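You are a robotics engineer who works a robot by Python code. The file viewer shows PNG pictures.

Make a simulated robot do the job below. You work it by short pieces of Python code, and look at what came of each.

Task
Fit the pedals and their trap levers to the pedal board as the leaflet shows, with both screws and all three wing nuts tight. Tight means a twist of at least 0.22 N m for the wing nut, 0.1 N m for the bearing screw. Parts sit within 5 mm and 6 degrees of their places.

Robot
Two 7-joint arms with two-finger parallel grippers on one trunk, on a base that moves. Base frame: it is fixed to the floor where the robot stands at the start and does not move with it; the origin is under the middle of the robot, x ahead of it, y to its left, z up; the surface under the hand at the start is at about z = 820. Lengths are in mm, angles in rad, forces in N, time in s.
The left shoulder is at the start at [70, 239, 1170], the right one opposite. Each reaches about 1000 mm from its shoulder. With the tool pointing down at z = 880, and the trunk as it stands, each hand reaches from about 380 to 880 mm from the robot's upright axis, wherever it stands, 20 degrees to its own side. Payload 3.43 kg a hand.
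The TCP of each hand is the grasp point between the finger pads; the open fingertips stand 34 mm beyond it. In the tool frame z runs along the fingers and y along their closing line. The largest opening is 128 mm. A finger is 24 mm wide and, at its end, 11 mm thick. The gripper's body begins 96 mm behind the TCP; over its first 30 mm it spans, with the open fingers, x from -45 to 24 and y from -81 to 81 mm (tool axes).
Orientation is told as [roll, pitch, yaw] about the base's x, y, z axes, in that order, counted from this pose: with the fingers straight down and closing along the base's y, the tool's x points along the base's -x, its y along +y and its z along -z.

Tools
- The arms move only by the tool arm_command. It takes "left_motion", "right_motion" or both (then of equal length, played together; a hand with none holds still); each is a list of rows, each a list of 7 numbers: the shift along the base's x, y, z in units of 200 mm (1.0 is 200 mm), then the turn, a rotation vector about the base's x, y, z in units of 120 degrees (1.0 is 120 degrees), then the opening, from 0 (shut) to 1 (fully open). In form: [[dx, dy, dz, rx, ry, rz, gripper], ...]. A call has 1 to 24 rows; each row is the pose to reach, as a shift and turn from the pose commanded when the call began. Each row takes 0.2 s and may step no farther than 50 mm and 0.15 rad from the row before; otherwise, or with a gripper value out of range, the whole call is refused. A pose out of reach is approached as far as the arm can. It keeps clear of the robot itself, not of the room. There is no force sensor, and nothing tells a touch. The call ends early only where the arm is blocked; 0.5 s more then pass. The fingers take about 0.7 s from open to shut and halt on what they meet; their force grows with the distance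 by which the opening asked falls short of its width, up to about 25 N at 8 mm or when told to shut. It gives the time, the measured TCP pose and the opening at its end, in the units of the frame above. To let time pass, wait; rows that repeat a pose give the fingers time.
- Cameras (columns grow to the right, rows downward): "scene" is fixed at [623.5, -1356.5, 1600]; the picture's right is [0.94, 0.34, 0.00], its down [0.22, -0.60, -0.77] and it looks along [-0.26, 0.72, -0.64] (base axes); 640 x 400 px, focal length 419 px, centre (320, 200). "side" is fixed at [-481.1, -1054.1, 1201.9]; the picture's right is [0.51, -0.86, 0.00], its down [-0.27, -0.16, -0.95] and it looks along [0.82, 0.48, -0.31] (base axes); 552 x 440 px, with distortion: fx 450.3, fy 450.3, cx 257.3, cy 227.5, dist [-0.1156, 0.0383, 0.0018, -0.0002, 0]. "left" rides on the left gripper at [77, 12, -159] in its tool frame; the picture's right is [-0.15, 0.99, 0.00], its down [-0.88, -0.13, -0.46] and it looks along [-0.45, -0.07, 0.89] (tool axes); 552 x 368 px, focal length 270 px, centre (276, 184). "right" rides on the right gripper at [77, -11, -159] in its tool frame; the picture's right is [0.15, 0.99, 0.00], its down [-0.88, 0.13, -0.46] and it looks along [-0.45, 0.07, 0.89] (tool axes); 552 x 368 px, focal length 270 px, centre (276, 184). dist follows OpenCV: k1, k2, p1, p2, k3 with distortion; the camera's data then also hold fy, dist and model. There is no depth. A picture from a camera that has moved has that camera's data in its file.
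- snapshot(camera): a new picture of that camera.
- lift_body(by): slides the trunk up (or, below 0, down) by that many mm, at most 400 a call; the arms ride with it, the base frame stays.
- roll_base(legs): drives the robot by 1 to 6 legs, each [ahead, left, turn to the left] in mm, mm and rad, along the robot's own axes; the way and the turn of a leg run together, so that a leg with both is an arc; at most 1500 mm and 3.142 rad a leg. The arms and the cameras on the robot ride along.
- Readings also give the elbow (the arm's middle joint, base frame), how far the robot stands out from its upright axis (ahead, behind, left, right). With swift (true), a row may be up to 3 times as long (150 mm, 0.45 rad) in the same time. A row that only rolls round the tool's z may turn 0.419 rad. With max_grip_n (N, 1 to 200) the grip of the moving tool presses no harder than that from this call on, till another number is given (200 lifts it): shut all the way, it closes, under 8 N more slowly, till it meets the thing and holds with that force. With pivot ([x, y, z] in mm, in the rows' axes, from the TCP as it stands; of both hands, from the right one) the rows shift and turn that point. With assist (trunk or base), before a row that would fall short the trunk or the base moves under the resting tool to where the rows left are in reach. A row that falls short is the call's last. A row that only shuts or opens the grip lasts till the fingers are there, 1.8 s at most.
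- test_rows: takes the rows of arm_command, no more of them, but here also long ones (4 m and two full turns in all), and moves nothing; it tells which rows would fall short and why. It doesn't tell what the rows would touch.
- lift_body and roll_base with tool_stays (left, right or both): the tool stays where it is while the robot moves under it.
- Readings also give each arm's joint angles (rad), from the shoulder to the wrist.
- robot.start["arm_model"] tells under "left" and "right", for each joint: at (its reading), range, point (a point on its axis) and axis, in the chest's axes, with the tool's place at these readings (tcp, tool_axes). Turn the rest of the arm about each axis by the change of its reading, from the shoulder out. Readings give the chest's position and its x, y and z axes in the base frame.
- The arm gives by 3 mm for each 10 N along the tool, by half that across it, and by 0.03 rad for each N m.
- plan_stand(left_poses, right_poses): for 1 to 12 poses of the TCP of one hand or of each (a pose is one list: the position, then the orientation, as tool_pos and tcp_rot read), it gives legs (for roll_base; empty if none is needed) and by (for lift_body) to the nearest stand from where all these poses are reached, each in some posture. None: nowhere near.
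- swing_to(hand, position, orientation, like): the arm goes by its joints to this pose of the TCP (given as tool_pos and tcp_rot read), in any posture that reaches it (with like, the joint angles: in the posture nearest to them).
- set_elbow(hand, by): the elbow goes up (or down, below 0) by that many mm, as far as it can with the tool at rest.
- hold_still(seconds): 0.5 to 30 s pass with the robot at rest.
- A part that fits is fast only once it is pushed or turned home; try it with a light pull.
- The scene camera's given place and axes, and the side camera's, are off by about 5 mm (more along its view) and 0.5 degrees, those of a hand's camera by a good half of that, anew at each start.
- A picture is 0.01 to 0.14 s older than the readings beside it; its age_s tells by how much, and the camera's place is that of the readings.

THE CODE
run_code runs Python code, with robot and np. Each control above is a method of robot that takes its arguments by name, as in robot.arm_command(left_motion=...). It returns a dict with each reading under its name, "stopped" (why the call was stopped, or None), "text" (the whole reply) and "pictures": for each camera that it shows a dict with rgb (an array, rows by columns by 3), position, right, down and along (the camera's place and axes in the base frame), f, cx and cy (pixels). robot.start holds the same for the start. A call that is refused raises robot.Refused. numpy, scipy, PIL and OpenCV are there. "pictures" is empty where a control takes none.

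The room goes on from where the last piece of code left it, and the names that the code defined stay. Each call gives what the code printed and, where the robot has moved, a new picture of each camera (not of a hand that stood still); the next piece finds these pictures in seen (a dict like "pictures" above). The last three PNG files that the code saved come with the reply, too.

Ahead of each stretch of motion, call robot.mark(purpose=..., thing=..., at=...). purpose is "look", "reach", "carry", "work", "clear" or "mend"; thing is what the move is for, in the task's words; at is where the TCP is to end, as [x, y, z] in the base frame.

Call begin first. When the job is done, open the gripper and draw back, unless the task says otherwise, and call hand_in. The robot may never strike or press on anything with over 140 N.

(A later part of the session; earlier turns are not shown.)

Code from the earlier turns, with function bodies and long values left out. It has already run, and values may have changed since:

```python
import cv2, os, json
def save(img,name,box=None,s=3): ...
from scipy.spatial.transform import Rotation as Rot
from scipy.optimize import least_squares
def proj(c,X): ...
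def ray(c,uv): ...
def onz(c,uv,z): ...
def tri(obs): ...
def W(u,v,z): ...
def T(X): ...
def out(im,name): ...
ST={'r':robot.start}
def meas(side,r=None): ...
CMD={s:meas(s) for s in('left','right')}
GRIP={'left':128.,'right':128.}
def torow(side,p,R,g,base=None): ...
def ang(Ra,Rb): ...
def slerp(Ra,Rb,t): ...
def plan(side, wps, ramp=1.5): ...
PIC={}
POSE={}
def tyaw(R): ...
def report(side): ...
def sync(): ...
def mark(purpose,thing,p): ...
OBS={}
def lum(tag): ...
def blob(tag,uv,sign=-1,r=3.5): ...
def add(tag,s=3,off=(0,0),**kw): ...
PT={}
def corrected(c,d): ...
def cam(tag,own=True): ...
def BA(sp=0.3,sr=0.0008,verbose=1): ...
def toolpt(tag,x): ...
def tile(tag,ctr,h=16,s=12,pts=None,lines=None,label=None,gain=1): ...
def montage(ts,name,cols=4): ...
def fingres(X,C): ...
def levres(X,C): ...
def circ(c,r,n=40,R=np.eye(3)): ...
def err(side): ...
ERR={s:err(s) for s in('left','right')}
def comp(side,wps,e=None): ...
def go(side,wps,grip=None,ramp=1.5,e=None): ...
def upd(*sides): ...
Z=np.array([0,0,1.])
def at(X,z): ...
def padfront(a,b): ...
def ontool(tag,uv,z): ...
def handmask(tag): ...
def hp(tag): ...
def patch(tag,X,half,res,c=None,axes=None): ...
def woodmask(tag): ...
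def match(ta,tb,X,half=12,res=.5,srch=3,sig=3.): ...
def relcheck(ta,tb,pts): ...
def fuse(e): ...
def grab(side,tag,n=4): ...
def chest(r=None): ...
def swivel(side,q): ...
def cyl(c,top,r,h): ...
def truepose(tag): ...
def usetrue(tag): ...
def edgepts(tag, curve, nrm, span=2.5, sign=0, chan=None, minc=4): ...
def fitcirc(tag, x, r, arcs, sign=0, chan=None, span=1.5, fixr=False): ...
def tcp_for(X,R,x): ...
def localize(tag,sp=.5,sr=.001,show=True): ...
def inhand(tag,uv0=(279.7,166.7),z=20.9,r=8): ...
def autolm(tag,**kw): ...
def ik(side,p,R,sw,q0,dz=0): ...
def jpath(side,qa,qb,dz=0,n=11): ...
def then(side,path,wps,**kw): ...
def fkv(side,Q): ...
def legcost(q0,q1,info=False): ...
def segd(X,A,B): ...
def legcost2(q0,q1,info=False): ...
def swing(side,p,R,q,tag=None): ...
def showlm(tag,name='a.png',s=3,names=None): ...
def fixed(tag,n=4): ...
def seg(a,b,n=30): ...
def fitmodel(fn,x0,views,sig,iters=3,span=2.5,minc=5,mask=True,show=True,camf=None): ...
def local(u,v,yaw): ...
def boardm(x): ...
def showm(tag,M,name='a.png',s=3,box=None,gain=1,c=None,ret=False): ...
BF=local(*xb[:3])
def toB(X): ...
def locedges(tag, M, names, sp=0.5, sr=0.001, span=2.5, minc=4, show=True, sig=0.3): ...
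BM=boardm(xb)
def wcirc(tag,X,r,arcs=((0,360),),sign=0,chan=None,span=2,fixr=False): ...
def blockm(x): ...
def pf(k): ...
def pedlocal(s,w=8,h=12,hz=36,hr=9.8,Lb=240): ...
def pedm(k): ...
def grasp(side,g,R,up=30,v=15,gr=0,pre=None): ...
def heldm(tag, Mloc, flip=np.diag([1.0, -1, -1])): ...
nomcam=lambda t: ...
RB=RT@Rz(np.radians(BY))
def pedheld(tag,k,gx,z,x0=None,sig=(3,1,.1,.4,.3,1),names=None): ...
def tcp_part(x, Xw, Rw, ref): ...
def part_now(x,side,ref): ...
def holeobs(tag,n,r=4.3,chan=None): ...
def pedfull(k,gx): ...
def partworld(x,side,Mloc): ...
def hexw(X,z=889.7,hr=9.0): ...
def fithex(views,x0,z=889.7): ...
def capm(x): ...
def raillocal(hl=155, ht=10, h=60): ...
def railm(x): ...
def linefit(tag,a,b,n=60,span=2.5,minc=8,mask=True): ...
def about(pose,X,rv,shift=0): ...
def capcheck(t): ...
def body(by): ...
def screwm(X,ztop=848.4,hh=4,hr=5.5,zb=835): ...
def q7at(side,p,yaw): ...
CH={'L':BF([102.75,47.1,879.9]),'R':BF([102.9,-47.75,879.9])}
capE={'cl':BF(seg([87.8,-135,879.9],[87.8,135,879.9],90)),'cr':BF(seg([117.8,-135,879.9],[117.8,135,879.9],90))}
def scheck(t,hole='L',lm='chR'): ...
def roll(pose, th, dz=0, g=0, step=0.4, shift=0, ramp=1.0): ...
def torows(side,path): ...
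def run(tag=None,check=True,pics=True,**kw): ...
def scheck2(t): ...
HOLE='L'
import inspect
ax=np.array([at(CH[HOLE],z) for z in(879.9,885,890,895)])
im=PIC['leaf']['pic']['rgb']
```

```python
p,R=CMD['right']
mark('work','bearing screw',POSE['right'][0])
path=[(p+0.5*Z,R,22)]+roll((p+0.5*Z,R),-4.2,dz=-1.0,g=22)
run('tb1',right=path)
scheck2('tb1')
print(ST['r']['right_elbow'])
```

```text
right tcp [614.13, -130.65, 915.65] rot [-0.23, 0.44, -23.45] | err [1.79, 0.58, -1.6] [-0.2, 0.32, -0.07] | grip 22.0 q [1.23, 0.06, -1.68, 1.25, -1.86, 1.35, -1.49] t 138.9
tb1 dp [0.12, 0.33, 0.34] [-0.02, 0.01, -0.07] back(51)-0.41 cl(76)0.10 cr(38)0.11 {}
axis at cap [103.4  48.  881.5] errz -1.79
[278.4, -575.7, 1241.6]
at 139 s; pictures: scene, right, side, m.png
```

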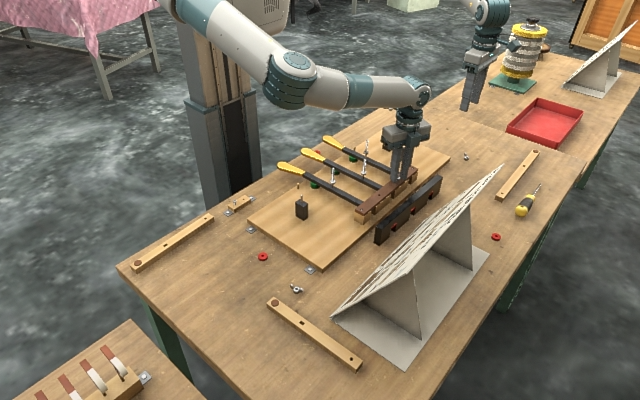

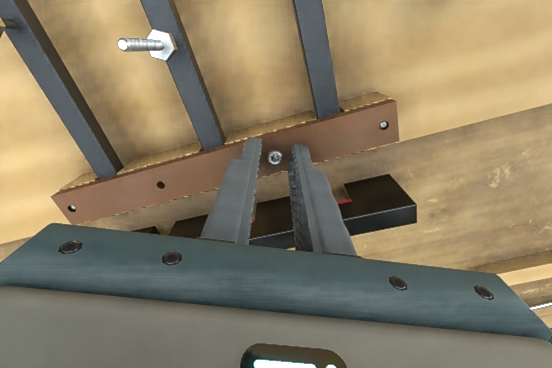

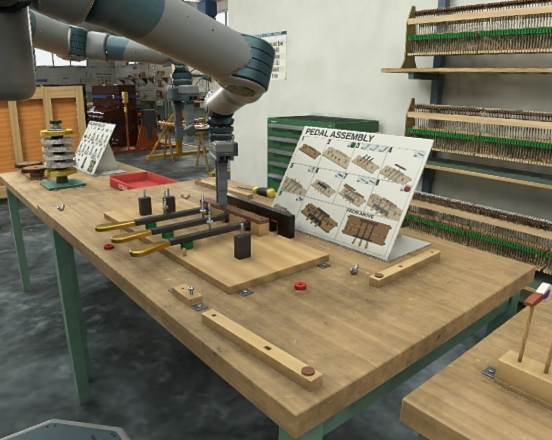

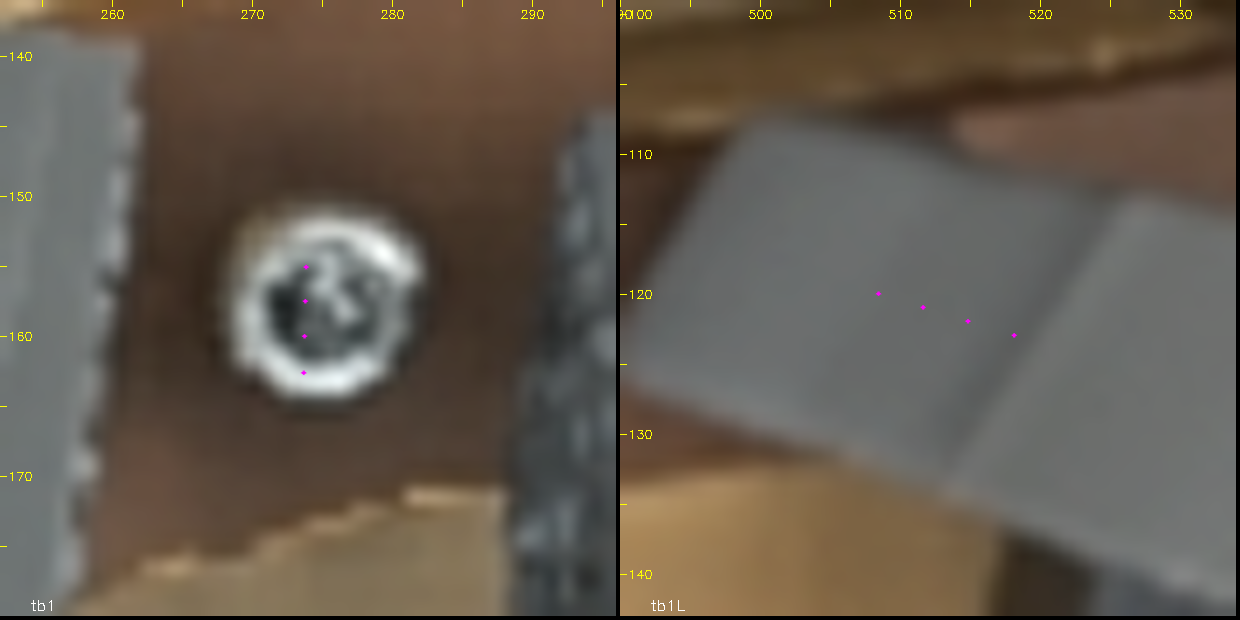

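```python
for n in ['cpL','cpR','cpRt','chL','chR']: print(n,toB(PT[n]),proj(cam('tb1'),PT[n]))
print([k for k in capE],[k for k in BM])
print({k:v for k,v in OBS.items() if k[0] in('ts1','hs5','hs4','capL','capR')})
montage([tile(t,proj(cam(t),X)[0],14,14,pts=proj(cam(t),[X]),gain=1.3) for t in('tb1','ts1') for X in(CH['R'],at(PT['cpL'],879.9),at(PT['cpR'],879.9),CH['L'])],'m.png',4)
```

```text
cpL [102.8 129.9 875.2] [[381.9 124.4]]
cpR [ 101.8 -129.2  875.3] [[ 75.1 204.8]]
cpRt [ 102.8 -130.2  876. ] [[ 74.2 206.5]]
chL [102.8  47.1 879.9] [[273.8 155.2]]
chR [102.9 -47.8 879.9] [[160.3 185.4]]
['cl', 'cr'] ['front', 'back', 'right', 'left']
{('capL', 'R1'): (array([531. , 157.5]), 0.2), ('capL', 'R3'): (array([ 87.9, 220.9]), 0.2), ('capL', 'chR'): (array([276.7, 120.3]), 0.2), ('capL', 'chL'): (array([287.7, 197.8]), 0.2), ('capL', 'stR'): (array([437.2,  52.8]), 0.5), ('capL', 'stM'): (array([380.5, 172.2]), 0.5), ('capR', 'hb1'): (array([221.4, 123.4]), 0.35), ('capR', 'hb2'): (array([181.2,  76.3]), 0.35), ('capR', 'bFR'): (array([271.8,  84.8]), 0.35), ('capR', 'R2'): (array([345.4,  69.3]), 0.2), ('hs4', 'chR'): (array([186.2,  43.2]), 0.2), ('hs5', 'chR'): (array([184.1,  42.7]), 0.2)}
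Traceback (most recent call last):
  File "code96", line 4, in <module>
    montage([tile(t,proj(cam(t),X)[0],14,14,pts=proj(cam(t),[X]),gain=1.3) for t in('tb1','ts1') for X in(CH['R'],at(PT['cpL'],879.9),at(PT['cpR'],879.9),CH['L'])],'m.png',4)
             ~~~~^^^^^^^^^^^^^^^^^^^^^^^^^^^^^^^^^^^^^^^^^^^^^^^^^^^^^^^^^
  File "code14", line 7, in tile
    im=cv2.resize(im,None,fx=s,fy=s,interpolation=cv2.INTER_CUBIC)
cv2.error: OpenCV(4.12.0) /io/opencv/modules/imgproc/src/resize.cpp:4208: error: (-215:Assertion failed) !ssize.empty() in function 'resize'
at 139 s; pictures: none, as the robot has not moved
```

```python
autolm('tb1',chR=-4); locedges('tb1',{**BM,**capE},['back','cl','cr'],minc=3)
p,R=POSE['right']; print('axis at cap',toB(p+R@[0,0,34]), 'err',T(ERR['right'][0]))
circ=lambda X,r:[X+r*np.array([np.cos(a),np.sin(a),0]) for a in np.linspace(0,2*np.pi,40)]
ts=[]
for t in('hs5','ts1','tb1'):
    ts.append(tile(t,proj(cam(t),at(CH['L'],884))[0],14,20,pts=proj(cam(t),[at(CH['L'],z) for z in(879.9,885,890)]),lines=[proj(cam(t),circ(CH['L'],5.25))],gain=1.0))
for X in(CH['R'],at(PT['cpL'],879.9),at(PT['cpR'],879.9)): ts.append(tile('tb1',proj(cam('tb1'),X)[0],14,20,pts=proj(cam('tb1'),[X]),gain=1.3))
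montage(ts,'m.png',3)
```

```text
tb1 dp [-0.14, 0.42, 0.24] [-0.01, 0.02, -0.05] back(48)-0.39 cl(74)0.11 cr(38)-0.06 {'chR': [-0.0, 0.1]}
axis at cap [103.4  47.7 881.6] err [ 2.2  0.3 -1.6]
at 139 s; pictures: m.png
```

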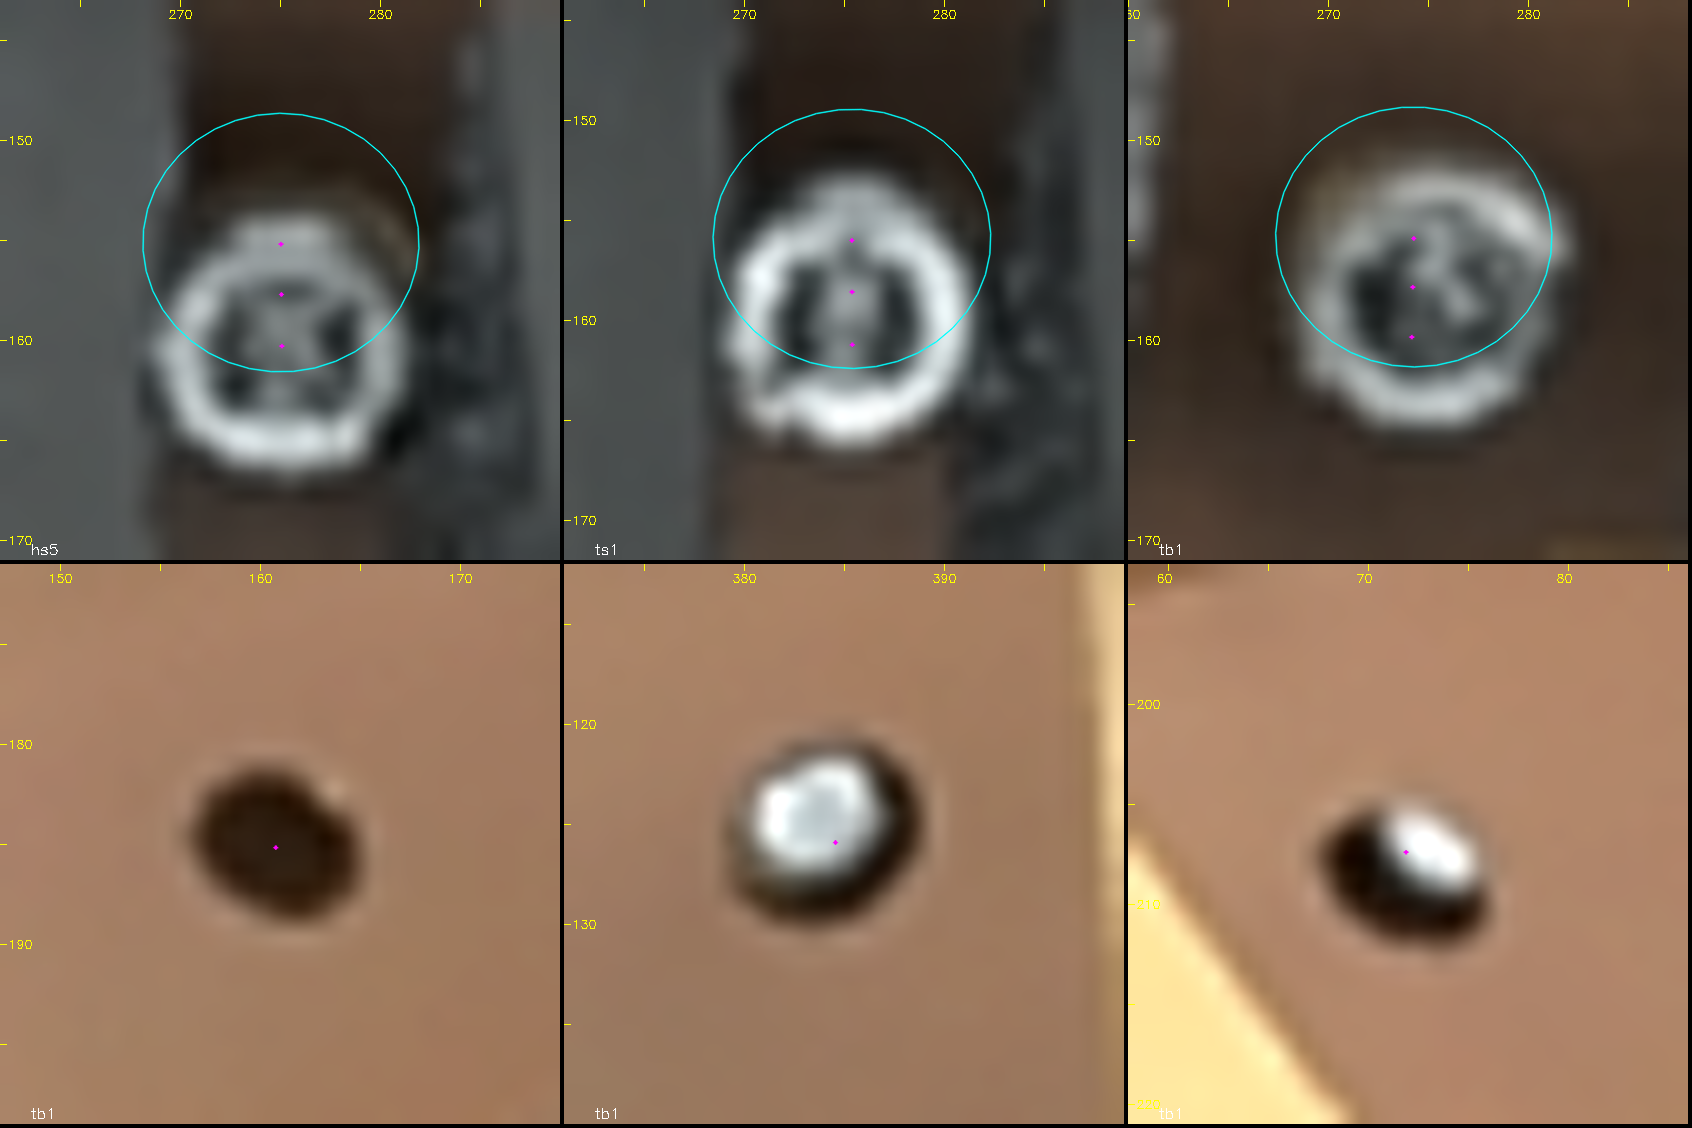

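```python
X,res=tri([(cam('ts1'),(275.1,159.7)),(cam('tb1'),(275.0,158.2))]); print(toB(X),res)
X,res=tri([(cam('ts1'),(275.1,159.7)),(cam('tb1'),(275.0,158.2)),(cam('ts1L'),(511.2,122.6))]); print(toB(X),res)
X,res=tri([(cam('hs5'),(275.0,160.7)),(cam('hs5L'),(515,121.5))]); print(toB(X),res)
for t in ('hs5','ts1','tb1'): print(t,toB(cam(t)['position']),ontool(t,(275.1,{'hs5':160.7,'ts1':159.7,'tb1':158.2}[t]),27))
```

```text
[102.9  47.6 886.3] [[-0.1, 0.1], [-0.1, -0.1]]
[102.3  47.9 886.6] [[0.6, 0.7], [0.0, -0.8], [0.7, -0.9]]
[103.1  47.3 890. ] [[-0.2, 0.0], [-0.1, 0.1]]
hs5 [  58.   -13.5 1072.2] [-0.6 -0.  27. ]
ts1 [ 120.8  -26.9 1070.5] [ 0.2 -0.1 27. ]
tb1 [  33.    68.4 1073.1] [ 1.3 -0.3 27. ]
at 139 s; pictures: none, as the robot has not moved
```

```python
SAX={'L':BF([102.9,47.55,879.9])}
p,R=POSE['right']; tgt=at(SAX['L'],880.5)-R@[0,0,34]
mark('work','bearing screw',tgt)
a=go('right',[dict(p=tgt,v=10)]); a+=[(a[-1][0],a[-1][1],0)]
a+=roll(a[-1][:2],4.2,dz=0,g=0,shift=W(0.6,0.6,0))
run('ts2',right=a)
scheck2('ts2')
print(ST['r']['right_elbow'])
```

```text
right tcp [613.57, -131.18, 915.39] rot [0.13, -0.28, 95.67] | err [1.15, -0.38, -0.75] [0.1, -0.02, -0.3] | grip 10.1 q [0.9, 0.0, -1.11, 1.26, -2.35, 1.7, 2.5] t 142.8
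ts2 dp [-0.16, -0.07, 0.06] [0.0, -0.01, 0.01] back(19)-0.03 cl(29)-0.01 cr(19)0.15 {}
axis at cap [102.8  47.7 881.3] errz -0.84
[233.4, -538.5, 1129.9]
at 143 s; pictures: scene, right, side, m.png
```

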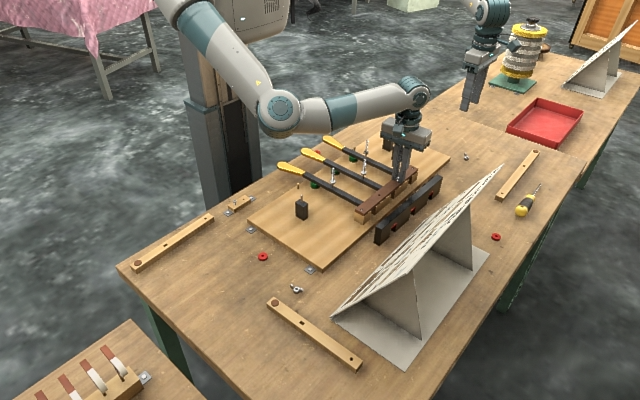

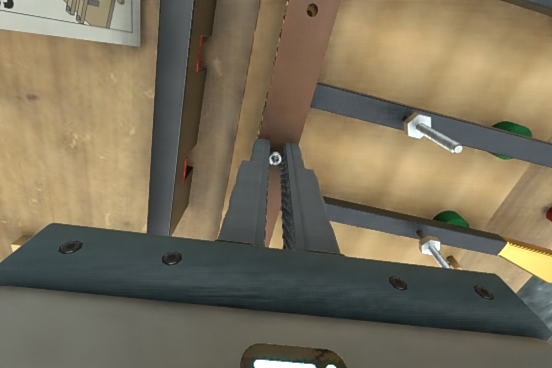

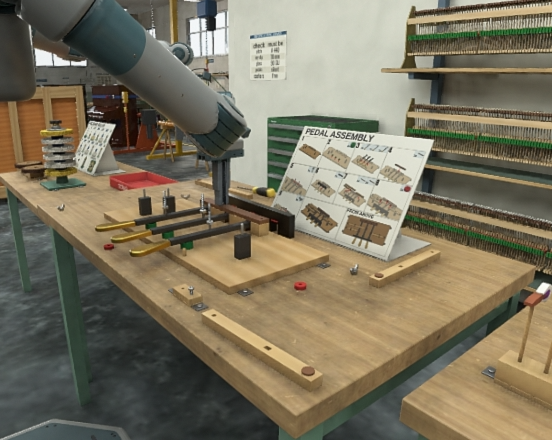

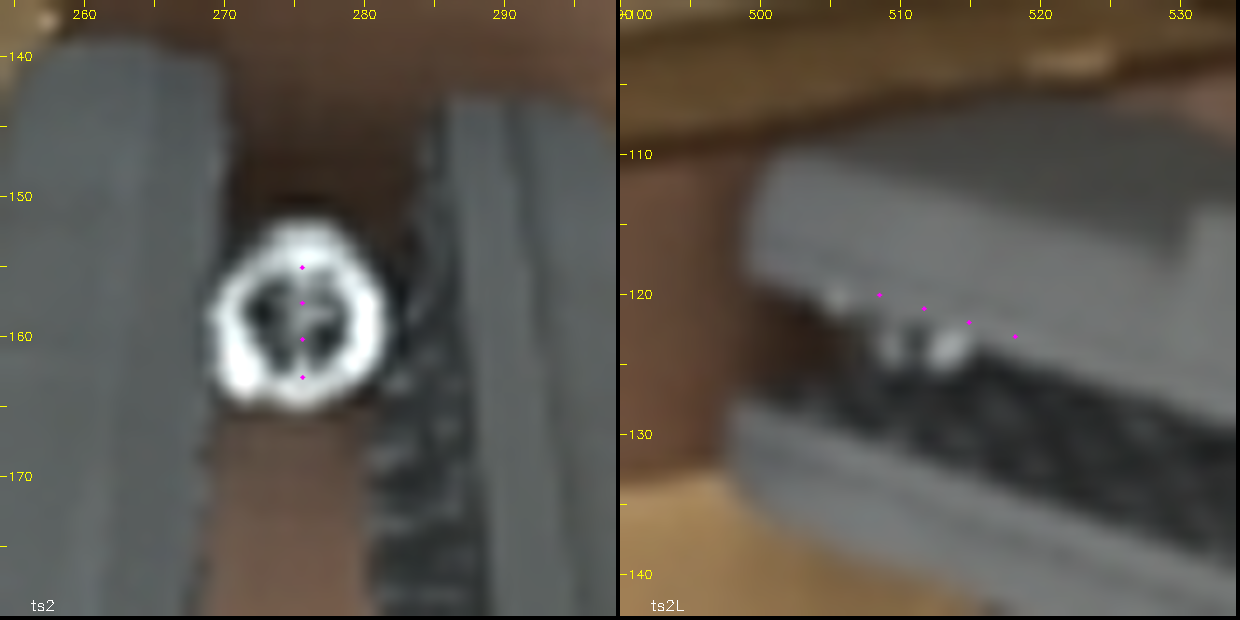

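```python
def rect(t,X,half=9,s=32,gain=1):
    g=(np.arange(2*half*s)+.5)/s-half; U,V=np.meshgrid(g,g)
    P=X+(-V.ravel())[:,None]*RB[:,0]+(-U.ravel())[:,None]*RB[:,1]   # up = +board x, right = -board y
    q=proj(cam(t),P).astype('f')-.5
    im=cv2.remap(PIC[t]['pic']['rgb'],q[:,0].reshape(U.shape),q[:,1].reshape(U.shape),cv2.INTER_LANCZOS4)
    im=np.clip(im*float(gain),0,255).astype('uint8'); c=half*s
    cv2.line(im,(c,0),(c,30),(0,255,255),1);cv2.line(im,(c,2*c),(c,2*c-30),(0,255,255),1);cv2.line(im,(0,c),(30,c),(0,255,255),1);cv2.line(im,(2*c,c),(2*c-30,c),(0,255,255),1)
    cv2.circle(im,(c,c),int(5.25*s),(255,0,255),1,cv2.LINE_AA); cv2.putText(im,t,(5,2*c-6),0,.6,(255,255,255),1); return im
for t in('ts1','ts2'):
    print(t,proj(cam(t),PT['chR']))
    autolm(t,chR=-4.5); locedges(t,{**BM,**capE},['back','cl','cr'],minc=3)
    print(toB(truepose(t)[0]))
X=at(SAX['L'],886.3)
montage([rect('hs5',at(SAX['L'],890)),rect('ts1',X),rect('tb1',X),rect('ts2',X)],'m.png',2)
```

```text
ts1 [[312.3  11.8]]
ts1 dp [0.35, -0.62, -1.07] [-0.03, -0.01, -0.0] back(20)0.07 cl(31)0.02 cr(18)0.27 {'chR': [1.7, -0.0]}
[103.   45.9 914.6]
ts2 [[312.   11.3]]
ts2 dp [0.13, -0.83, -0.32] [-0.03, -0.01, 0.0] back(20)0.06 cl(28)0.09 cr(19)0.01 {'chR': [1.5, 0.0]}
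[102.8  46.6 915.3]
at 143 s; pictures: m.png
```

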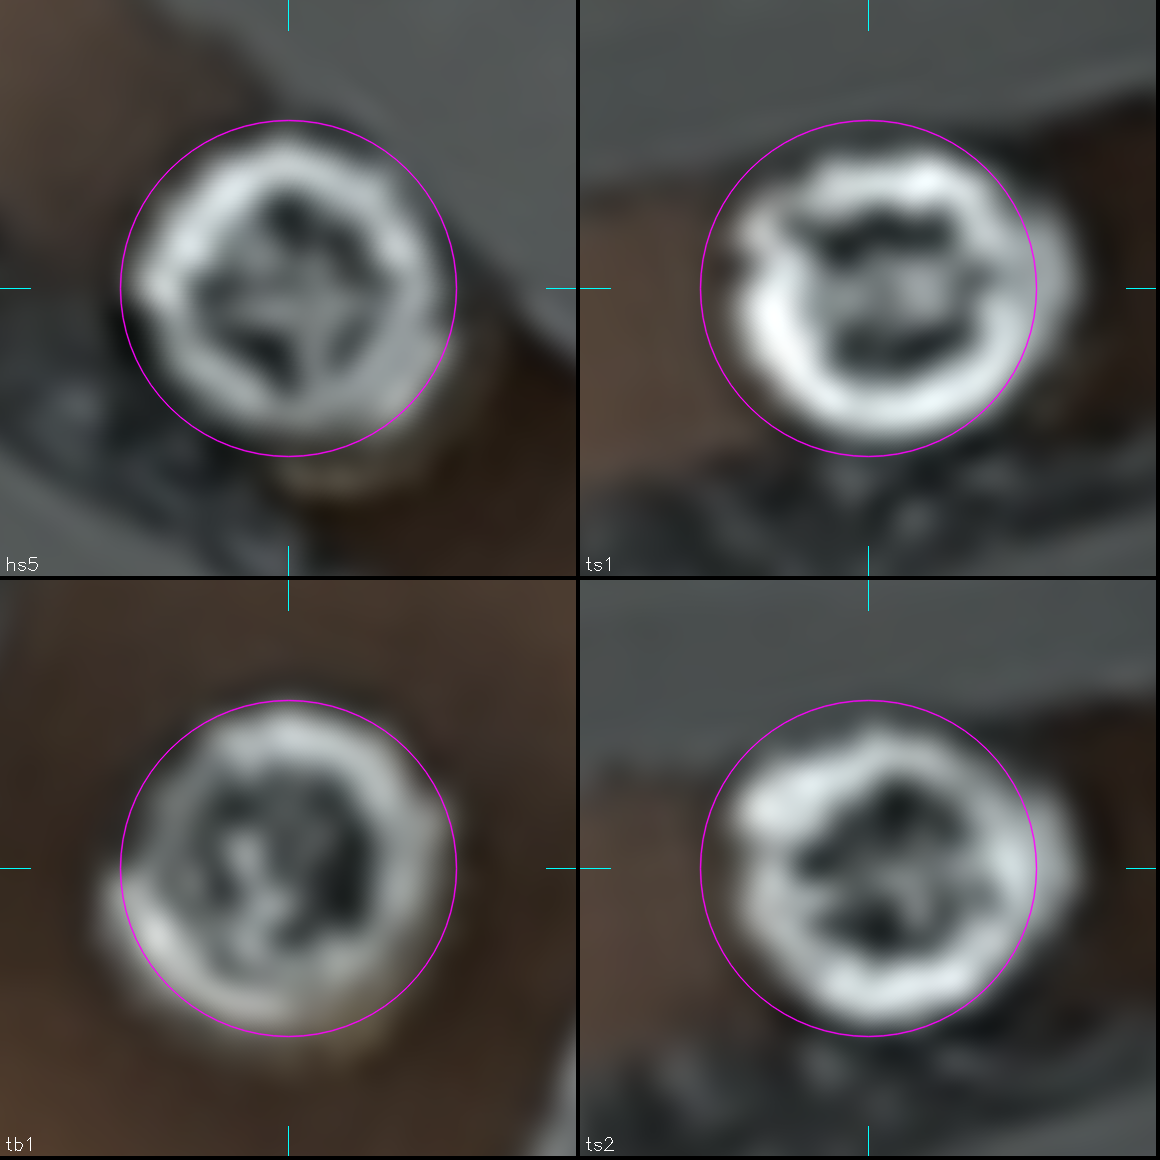

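```python
for t in('ts1','ts2'): OBS.pop((t,'chR')); locedges(t,{**BM,**capE},['back','cl','cr'],minc=3,show=False)
p,R=CMD['right']; p1,R1_=PIC['tb1']['cmd']
mark('work','bearing screw',POSE['right'][0])
path=[(p+0.3*Z,R,22)]+roll((p+0.3*Z,R),-4.2,g=22,shift=p1-p-0.3*Z)
run('tb2',right=path)
autolm('tb2',chR=-4); locedges('tb2',{**BM,**capE},['back','cl','cr'],minc=3)
X=at(SAX['L'],886.3)
montage([rect('tb1',X),rect('tb2',X),rect('tb1',CH['R']),rect('tb2',CH['R'])],'m.png',2)
```

```text
right tcp [613.62, -130.8, 916.28] rot [-0.12, 0.31, -23.47] | err [1.28, 0.42, -0.97] [-0.15, 0.15, -0.08] | grip 22.0 q [1.23, 0.06, -1.68, 1.25, -1.86, 1.35, -1.49] t 146.3
tb2 dp [-0.23, 0.21, 0.21] [-0.02, 0.03, -0.06] back(47)-0.26 cl(74)0.08 cr(30)-0.13 {'chR': [-0.1, 0.0]}
at 146 s; pictures: scene, right, side, m.png
```

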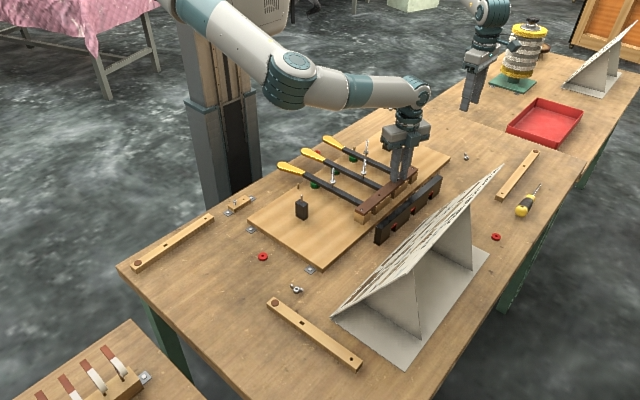

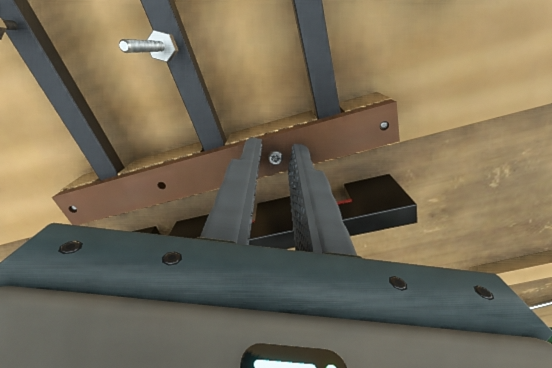

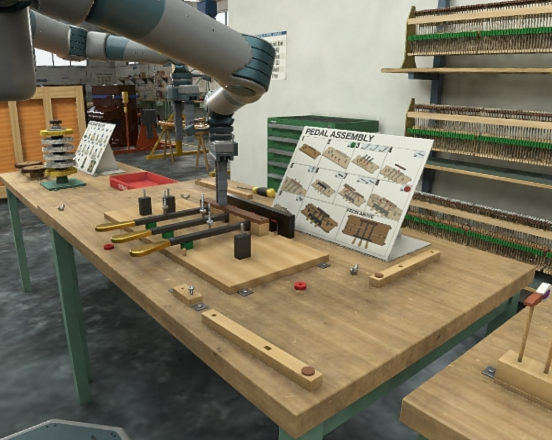

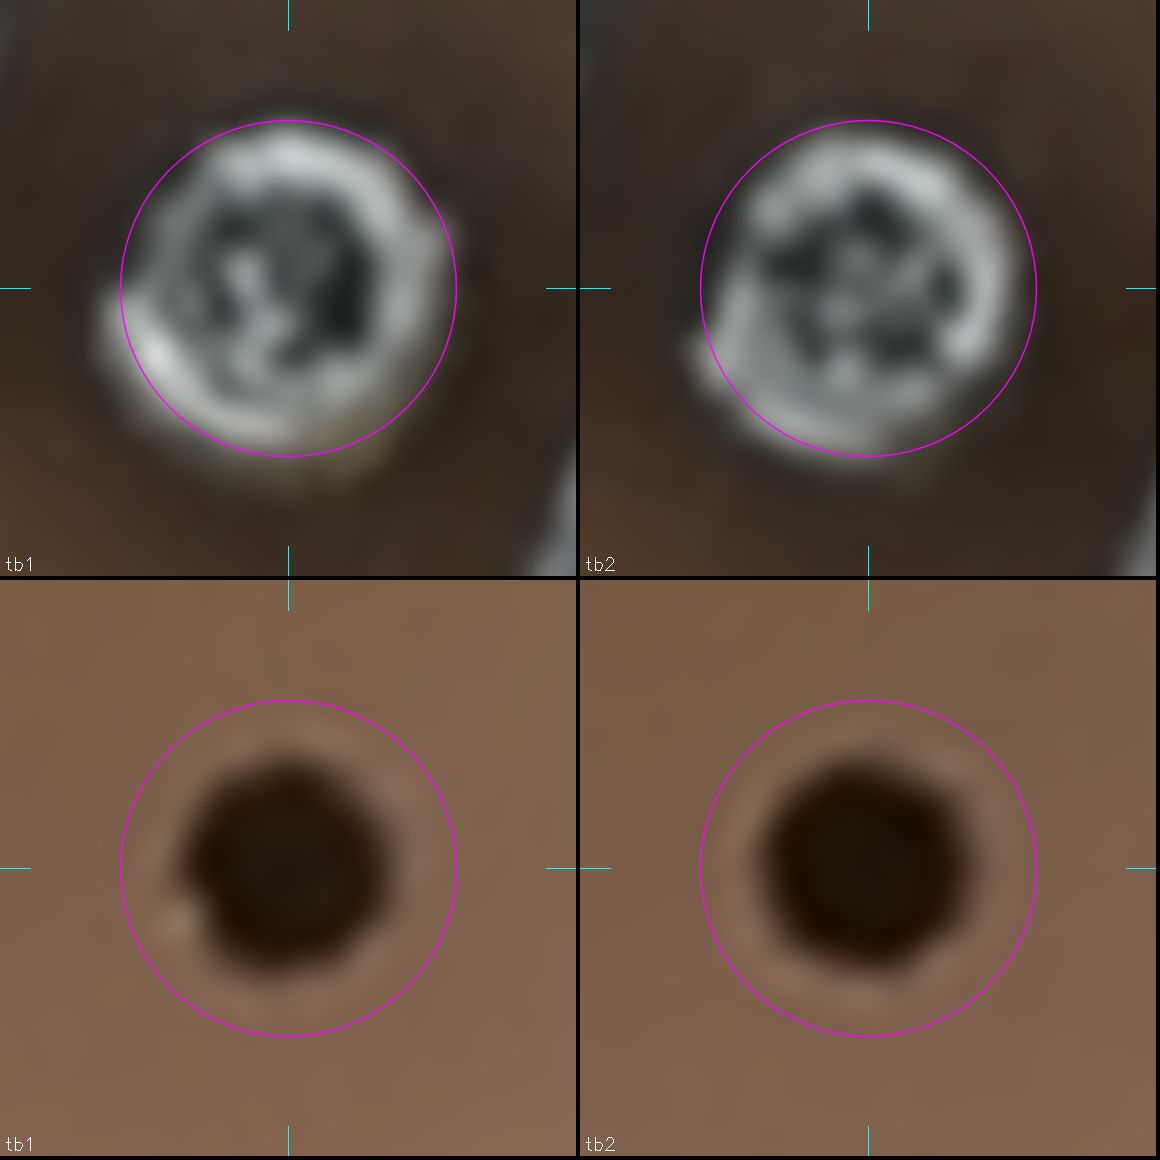

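```python
fixed('side5',8); save(PIC['side5']['pic']['rgb'],'a.png',(265,120,440,265),9)
# which hand pictures see step 5's corner?
c=cam('leaf'); 
n=np.cross(W(0,1,0),W(890-746,0,1075-820)); n/=np.linalg.norm(n); P0=W(746,0,820)
d=ray(c,(1220/3,470/3)); X5=c['position']+d*((P0-c['position'])@n)/(d@n); print(T(X5))
L=[]
for t,e in PIC.items():
    if e['cam'] in('left','right'):
        cc=cam(t)
        if (X5-cc['position'])@cc['along']>50:
            q=proj(cc,X5)[0]
            if 0<q[0]<552 and 0<q[1]<280: L.append((np.linalg.norm(X5-cc['position']),t,q))
L.sort(key=lambda a:a[0]); print([(round(a),b,q.round()) for a,b,q in L])
montage([tile(t,q,45,6) for a,t,q in L[:6]],'m.png',3)
```

```text
[ 828.3 -260.4  965.8]
[(338, 'leaf', array([407., 157.])), (371, 'body_l', array([ 77., 111.]))]
at 146 s; pictures: a.png, m.png
```

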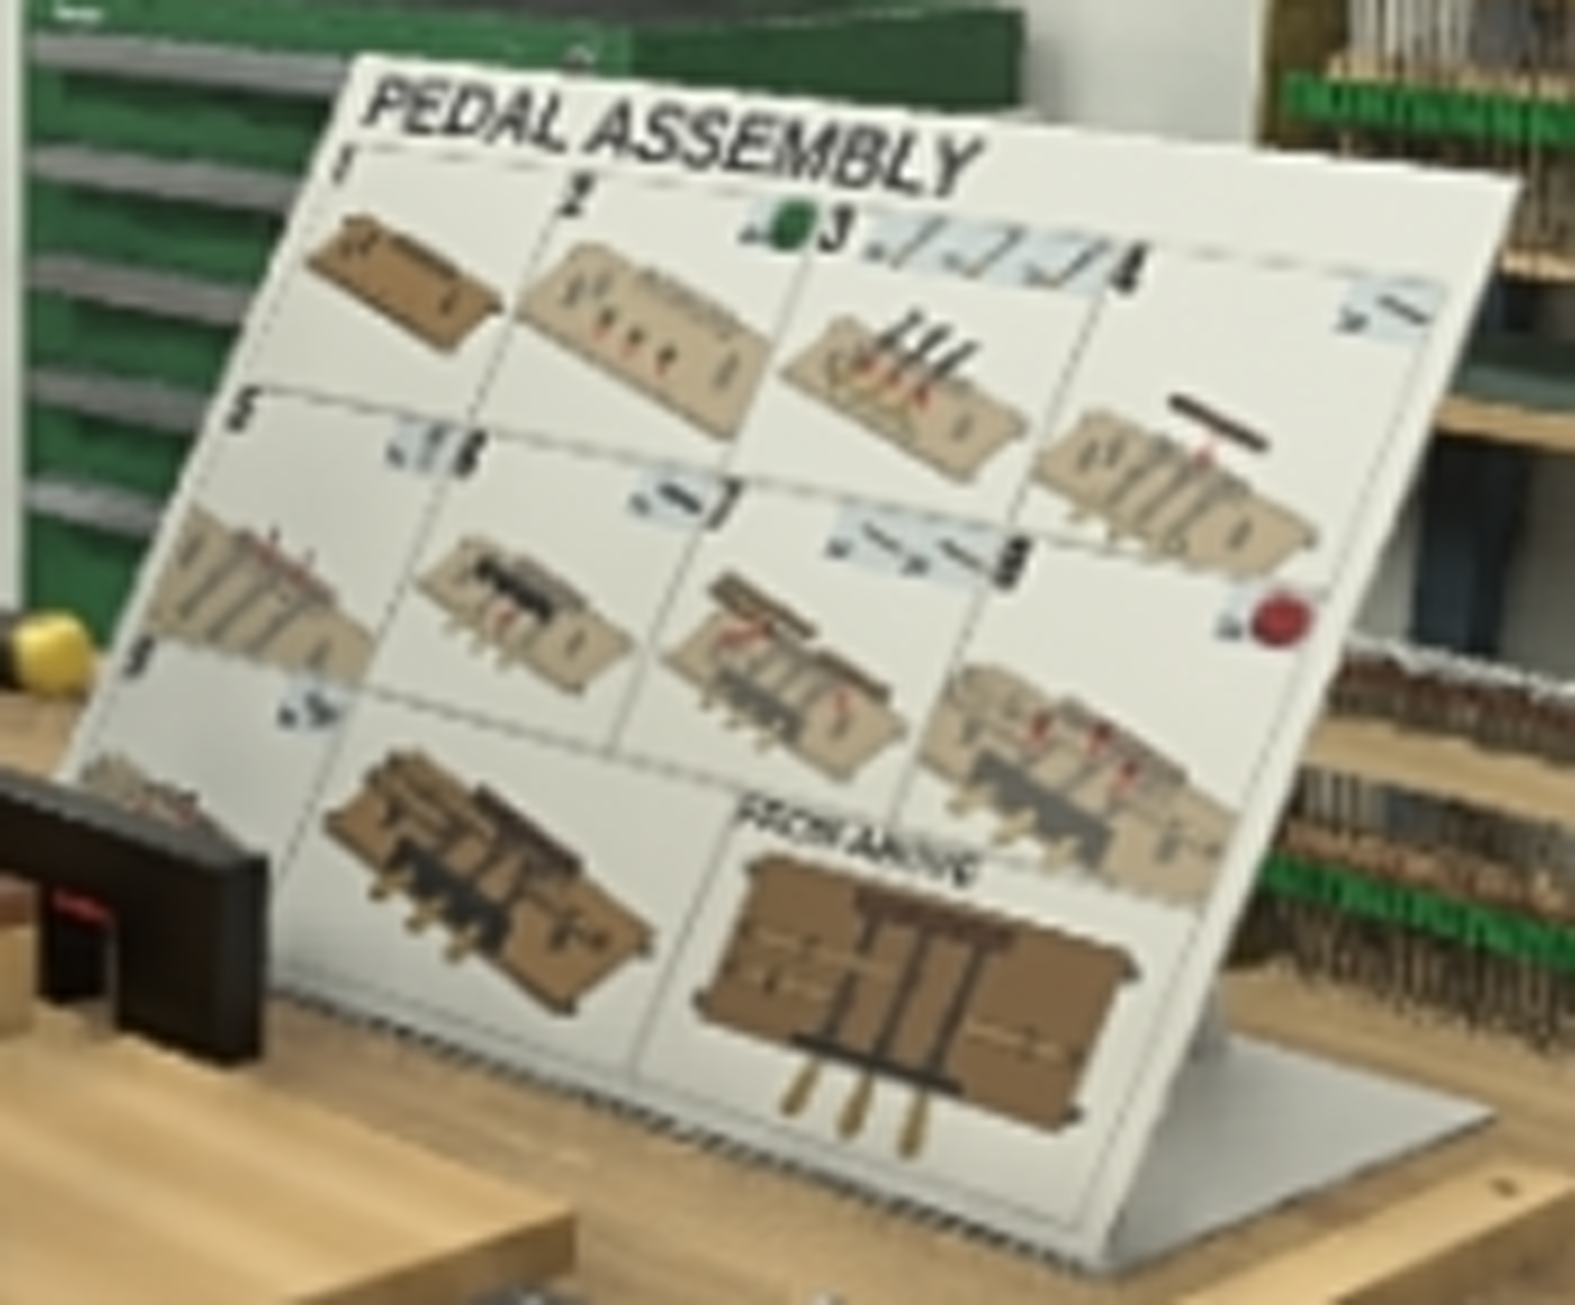

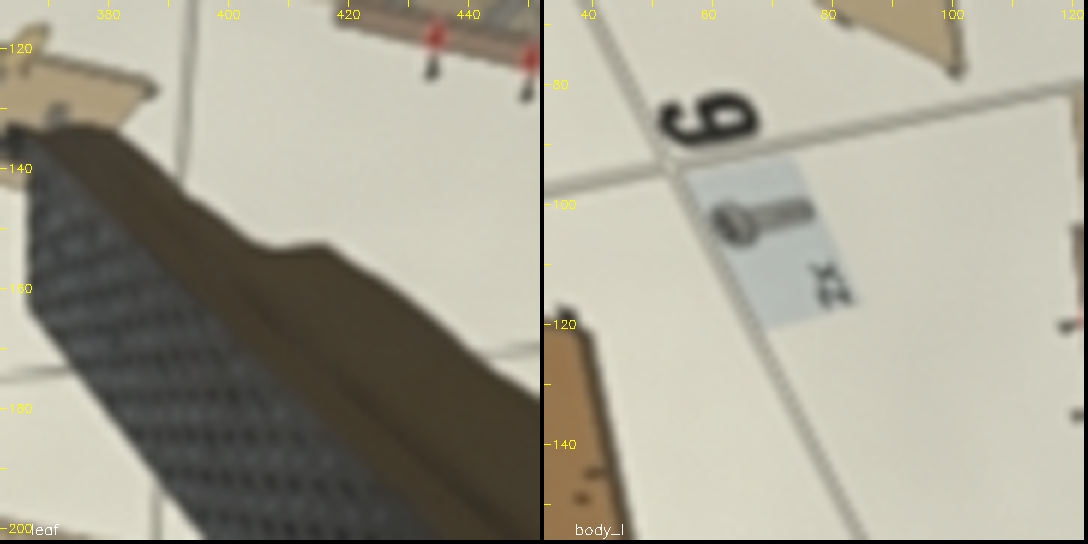

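```python
p,R=POSE['right']; tgt=at(SAX['L'],880.3)-R@[0,0,34]
mark('work','bearing screw',tgt)
pc,Rc=CMD['right']
a=roll((pc,Rc),-1.15,g=22,shift=tgt-p); a+=[(a[-1][0],a[-1][1],0)]
a+=roll(a[-1][:2],5.35,dz=0.3,g=0,shift=W(0.2,0.6,0))
run('ts3',right=a,max_grip_n=200)
scheck2('ts3')
print(ST['r']['right_elbow'])
for t in('ts1','ts2','ts3'):
    e=PIC[t]; print(t,np.degrees(T(Rot.from_matrix(truepose(t)[1]@e['cmd'][1].T).as_rotvec())).round(2).tolist(),np.round(truepose(t)[0]-e['cmd'][0],2).tolist(),e['q'][6])
X=at(SAX['L'],886.3)
montage([rect(t,X,s=24) for t in('ts1','ts2','ts3')]+[tile(t+'L',(510,121),12,18,gain=1.3) for t in('ts1','ts2','ts3')],'m.png',3)
```

```text
right tcp [613.36, -131.74, 913.74] rot [0.28, -0.08, 96.11] | err [0.68, -1.12, -1.34] [-0.11, 0.11, 0.13] | grip 9.7 q [0.91, 0.0, -1.12, 1.24, -2.34, 1.69, 2.5] t 151.5
ts3 dp [-0.76, -0.5, 0.73] [0.0, -0.02, 0.02] back(20)-0.37 cl(29)0.10 cr(19)0.40 {}
axis at cap [103.1  47.1 878.9] errz -2.22
[230.1, -537.1, 1132.1]
ts1 [0.23, 0.05, -0.17] [1.13, -0.84, -1.52] 2.482
ts2 [0.1, -0.02, -0.29] [1.06, -0.84, -0.84] 2.505
ts3 [-0.11, 0.12, 0.16] [0.88, -1.49, -2.22] 2.498
at 152 s; pictures: scene, right, side, m.png
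```

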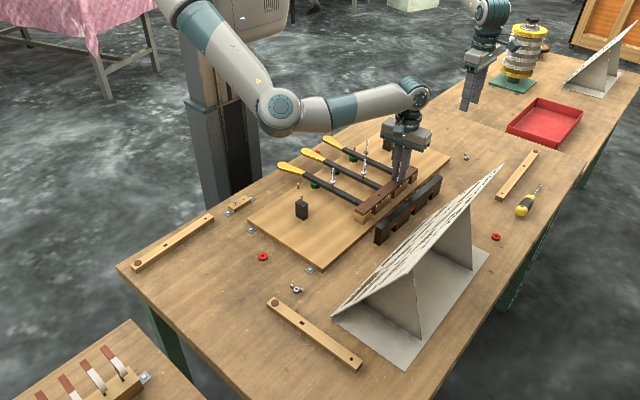

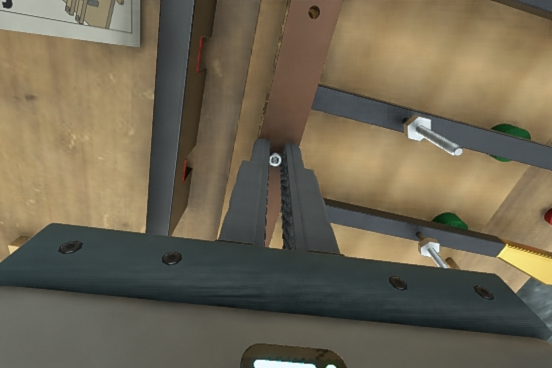

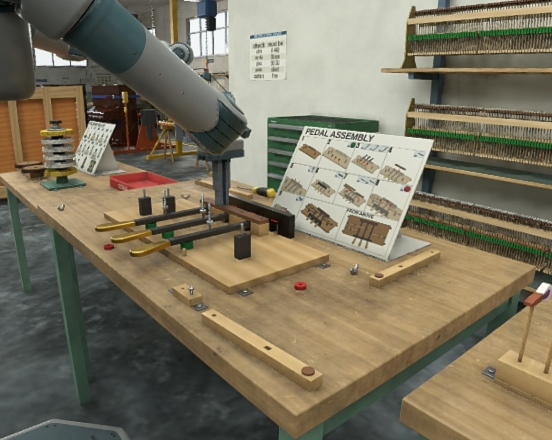

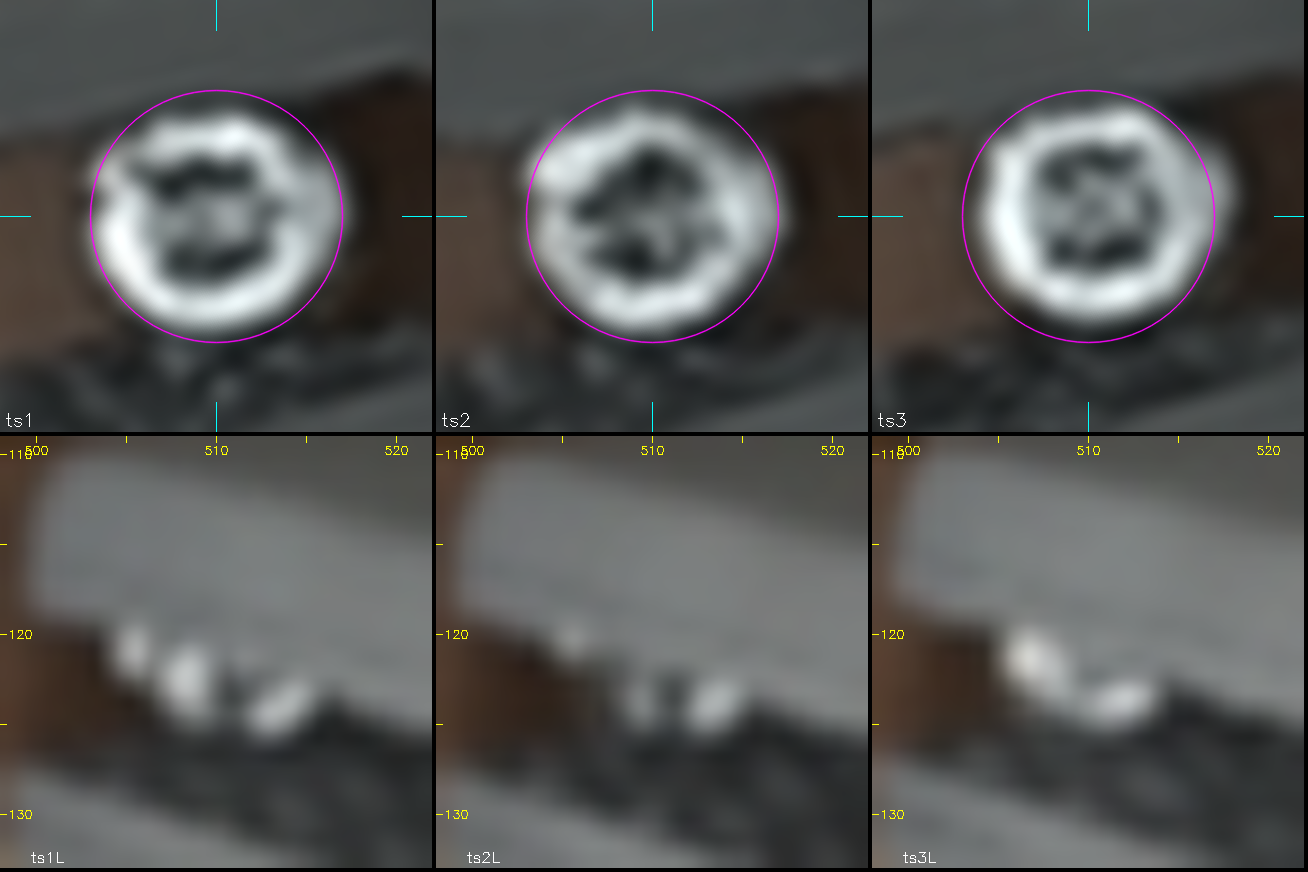

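```python
grab('right','ts3b',8)
p,R=CMD['right']
run('to3',right=[(p,R,22)]); grab('right','to3',8); grab('left','to3L',8)
def regist(t0,t1,box=None):
    # small camera motion between two pictures by dense flow features (yaw mainly)
    a=cv2.cvtColor(PIC[t0]['pic']['rgb'],cv2.COLOR_RGB2GRAY); b=cv2.cvtColor(PIC[t1]['pic']['rgb'],cv2.COLOR_RGB2GRAY)
    m=np.zeros_like(a); m[:215]=255; m[120:,190:370]=0
    p0=cv2.goodFeaturesToTrack(a,300,.01,5,mask=m); p1,st,_=cv2.calcOpticalFlowPyrLK(a,b,p0,None,winSize=(15,15),maxLevel=2)
    p0=p0[st[:,0]>0,0]+.5; p1=p1[st[:,0]>0,0]+.5; c=cam(t0); X=np.array([onz(c,u,855) for u in p0]); P,R=PIC[t0]['tcp']
    def f(x):
        Q=Rot.from_rotvec(x[3:]*.003).as_matrix(); return np.r_[(proj(c,P+(X-P-x[:3])@Q)-p1).ravel()/.15,x*.3]
    r=least_squares(f,np.zeros(6),loss='soft_l1'); print(t0,'->',t1,'hand moved',T(r.x[:3]).round(2).tolist(),'turned',np.degrees(T(r.x[3:]*.003)).round(3).tolist(),'n',len(p0),'rms',round(np.median(abs(r.fun))*.15,3))
regist('ts3','ts3b'); regist('ts3b','to3'); regist('ts1','ts2'); regist('ts2','ts3')
for t in('ts3b','to3'): print(t,PIC[t]['q'],np.degrees(T(Rot.from_matrix(PIC[t]['raw'][1]@R.T).as_rotvec())).round(2).tolist(),np.degrees(T(Rot.from_matrix(PIC[t]['pose'][1]@R.T).as_rotvec())).round(2).tolist())
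locedges('to3',{**BM,**capE},['back','cl','cr'],minc=3); autolm('to3L',N2=-3.5,bBL=4.5); localize('to3L',show=False)
ax=np.array([at(SAX['L'],z) for z in(879.9,884.1,888.3)])
montage([rect('to3',at(SAX['L'],884),s=30),tile('to3L',(510,121),12,22,gain=1.3,pts=proj(cam('to3L'),ax),lines=[proj(cam('to3L'),circ(ax[0],5.25))])],'m.png',3)
```

```text
right tcp [613.65, -130.93, 914.73] rot [0.4, -0.12, 96.02] | err [0.98, -0.31, -0.35] [-0.08, 0.23, 0.04] | grip 22.0 q [0.91, 0.0, -1.12, 1.24, -2.34, 1.7, 2.5] t 152.1
ts3 -> ts3b hand moved [-0.0, 0.0, 0.0] turned [0.002, -0.001, 0.001] n 116 rms 0.016
ts3b -> to3 hand moved [0.85, 1.03, 0.58] turned [-0.303, 0.056, -0.23] n 115 rms 0.296
ts1 -> ts2 hand moved [-0.0, 0.74, -0.11] turned [-0.154, -0.018, -0.164] n 96 rms 0.148
ts2 -> ts3 hand moved [0.36, -0.94, -1.04] turned [-0.061, 0.221, 0.332] n 116 rms 0.184
ts3b [0.906, 0.002, -1.124, 1.244, -2.34, 1.693, 2.498] [-0.09, 0.1, 0.1] [-0.13, 0.11, 0.17]
to3 [0.909, 0.0, -1.124, 1.243, -2.339, 1.695, 2.499] [-0.07, 0.24, 0.04] [-0.09, 0.23, 0.05]
to3 dp [-0.79, -0.05, -0.2] [-0.0, 0.02, 0.02] back(18)-0.00 cl(41)-0.13 cr(19)0.16 {}
at 152 s; pictures: scene, right, side, m.png
```

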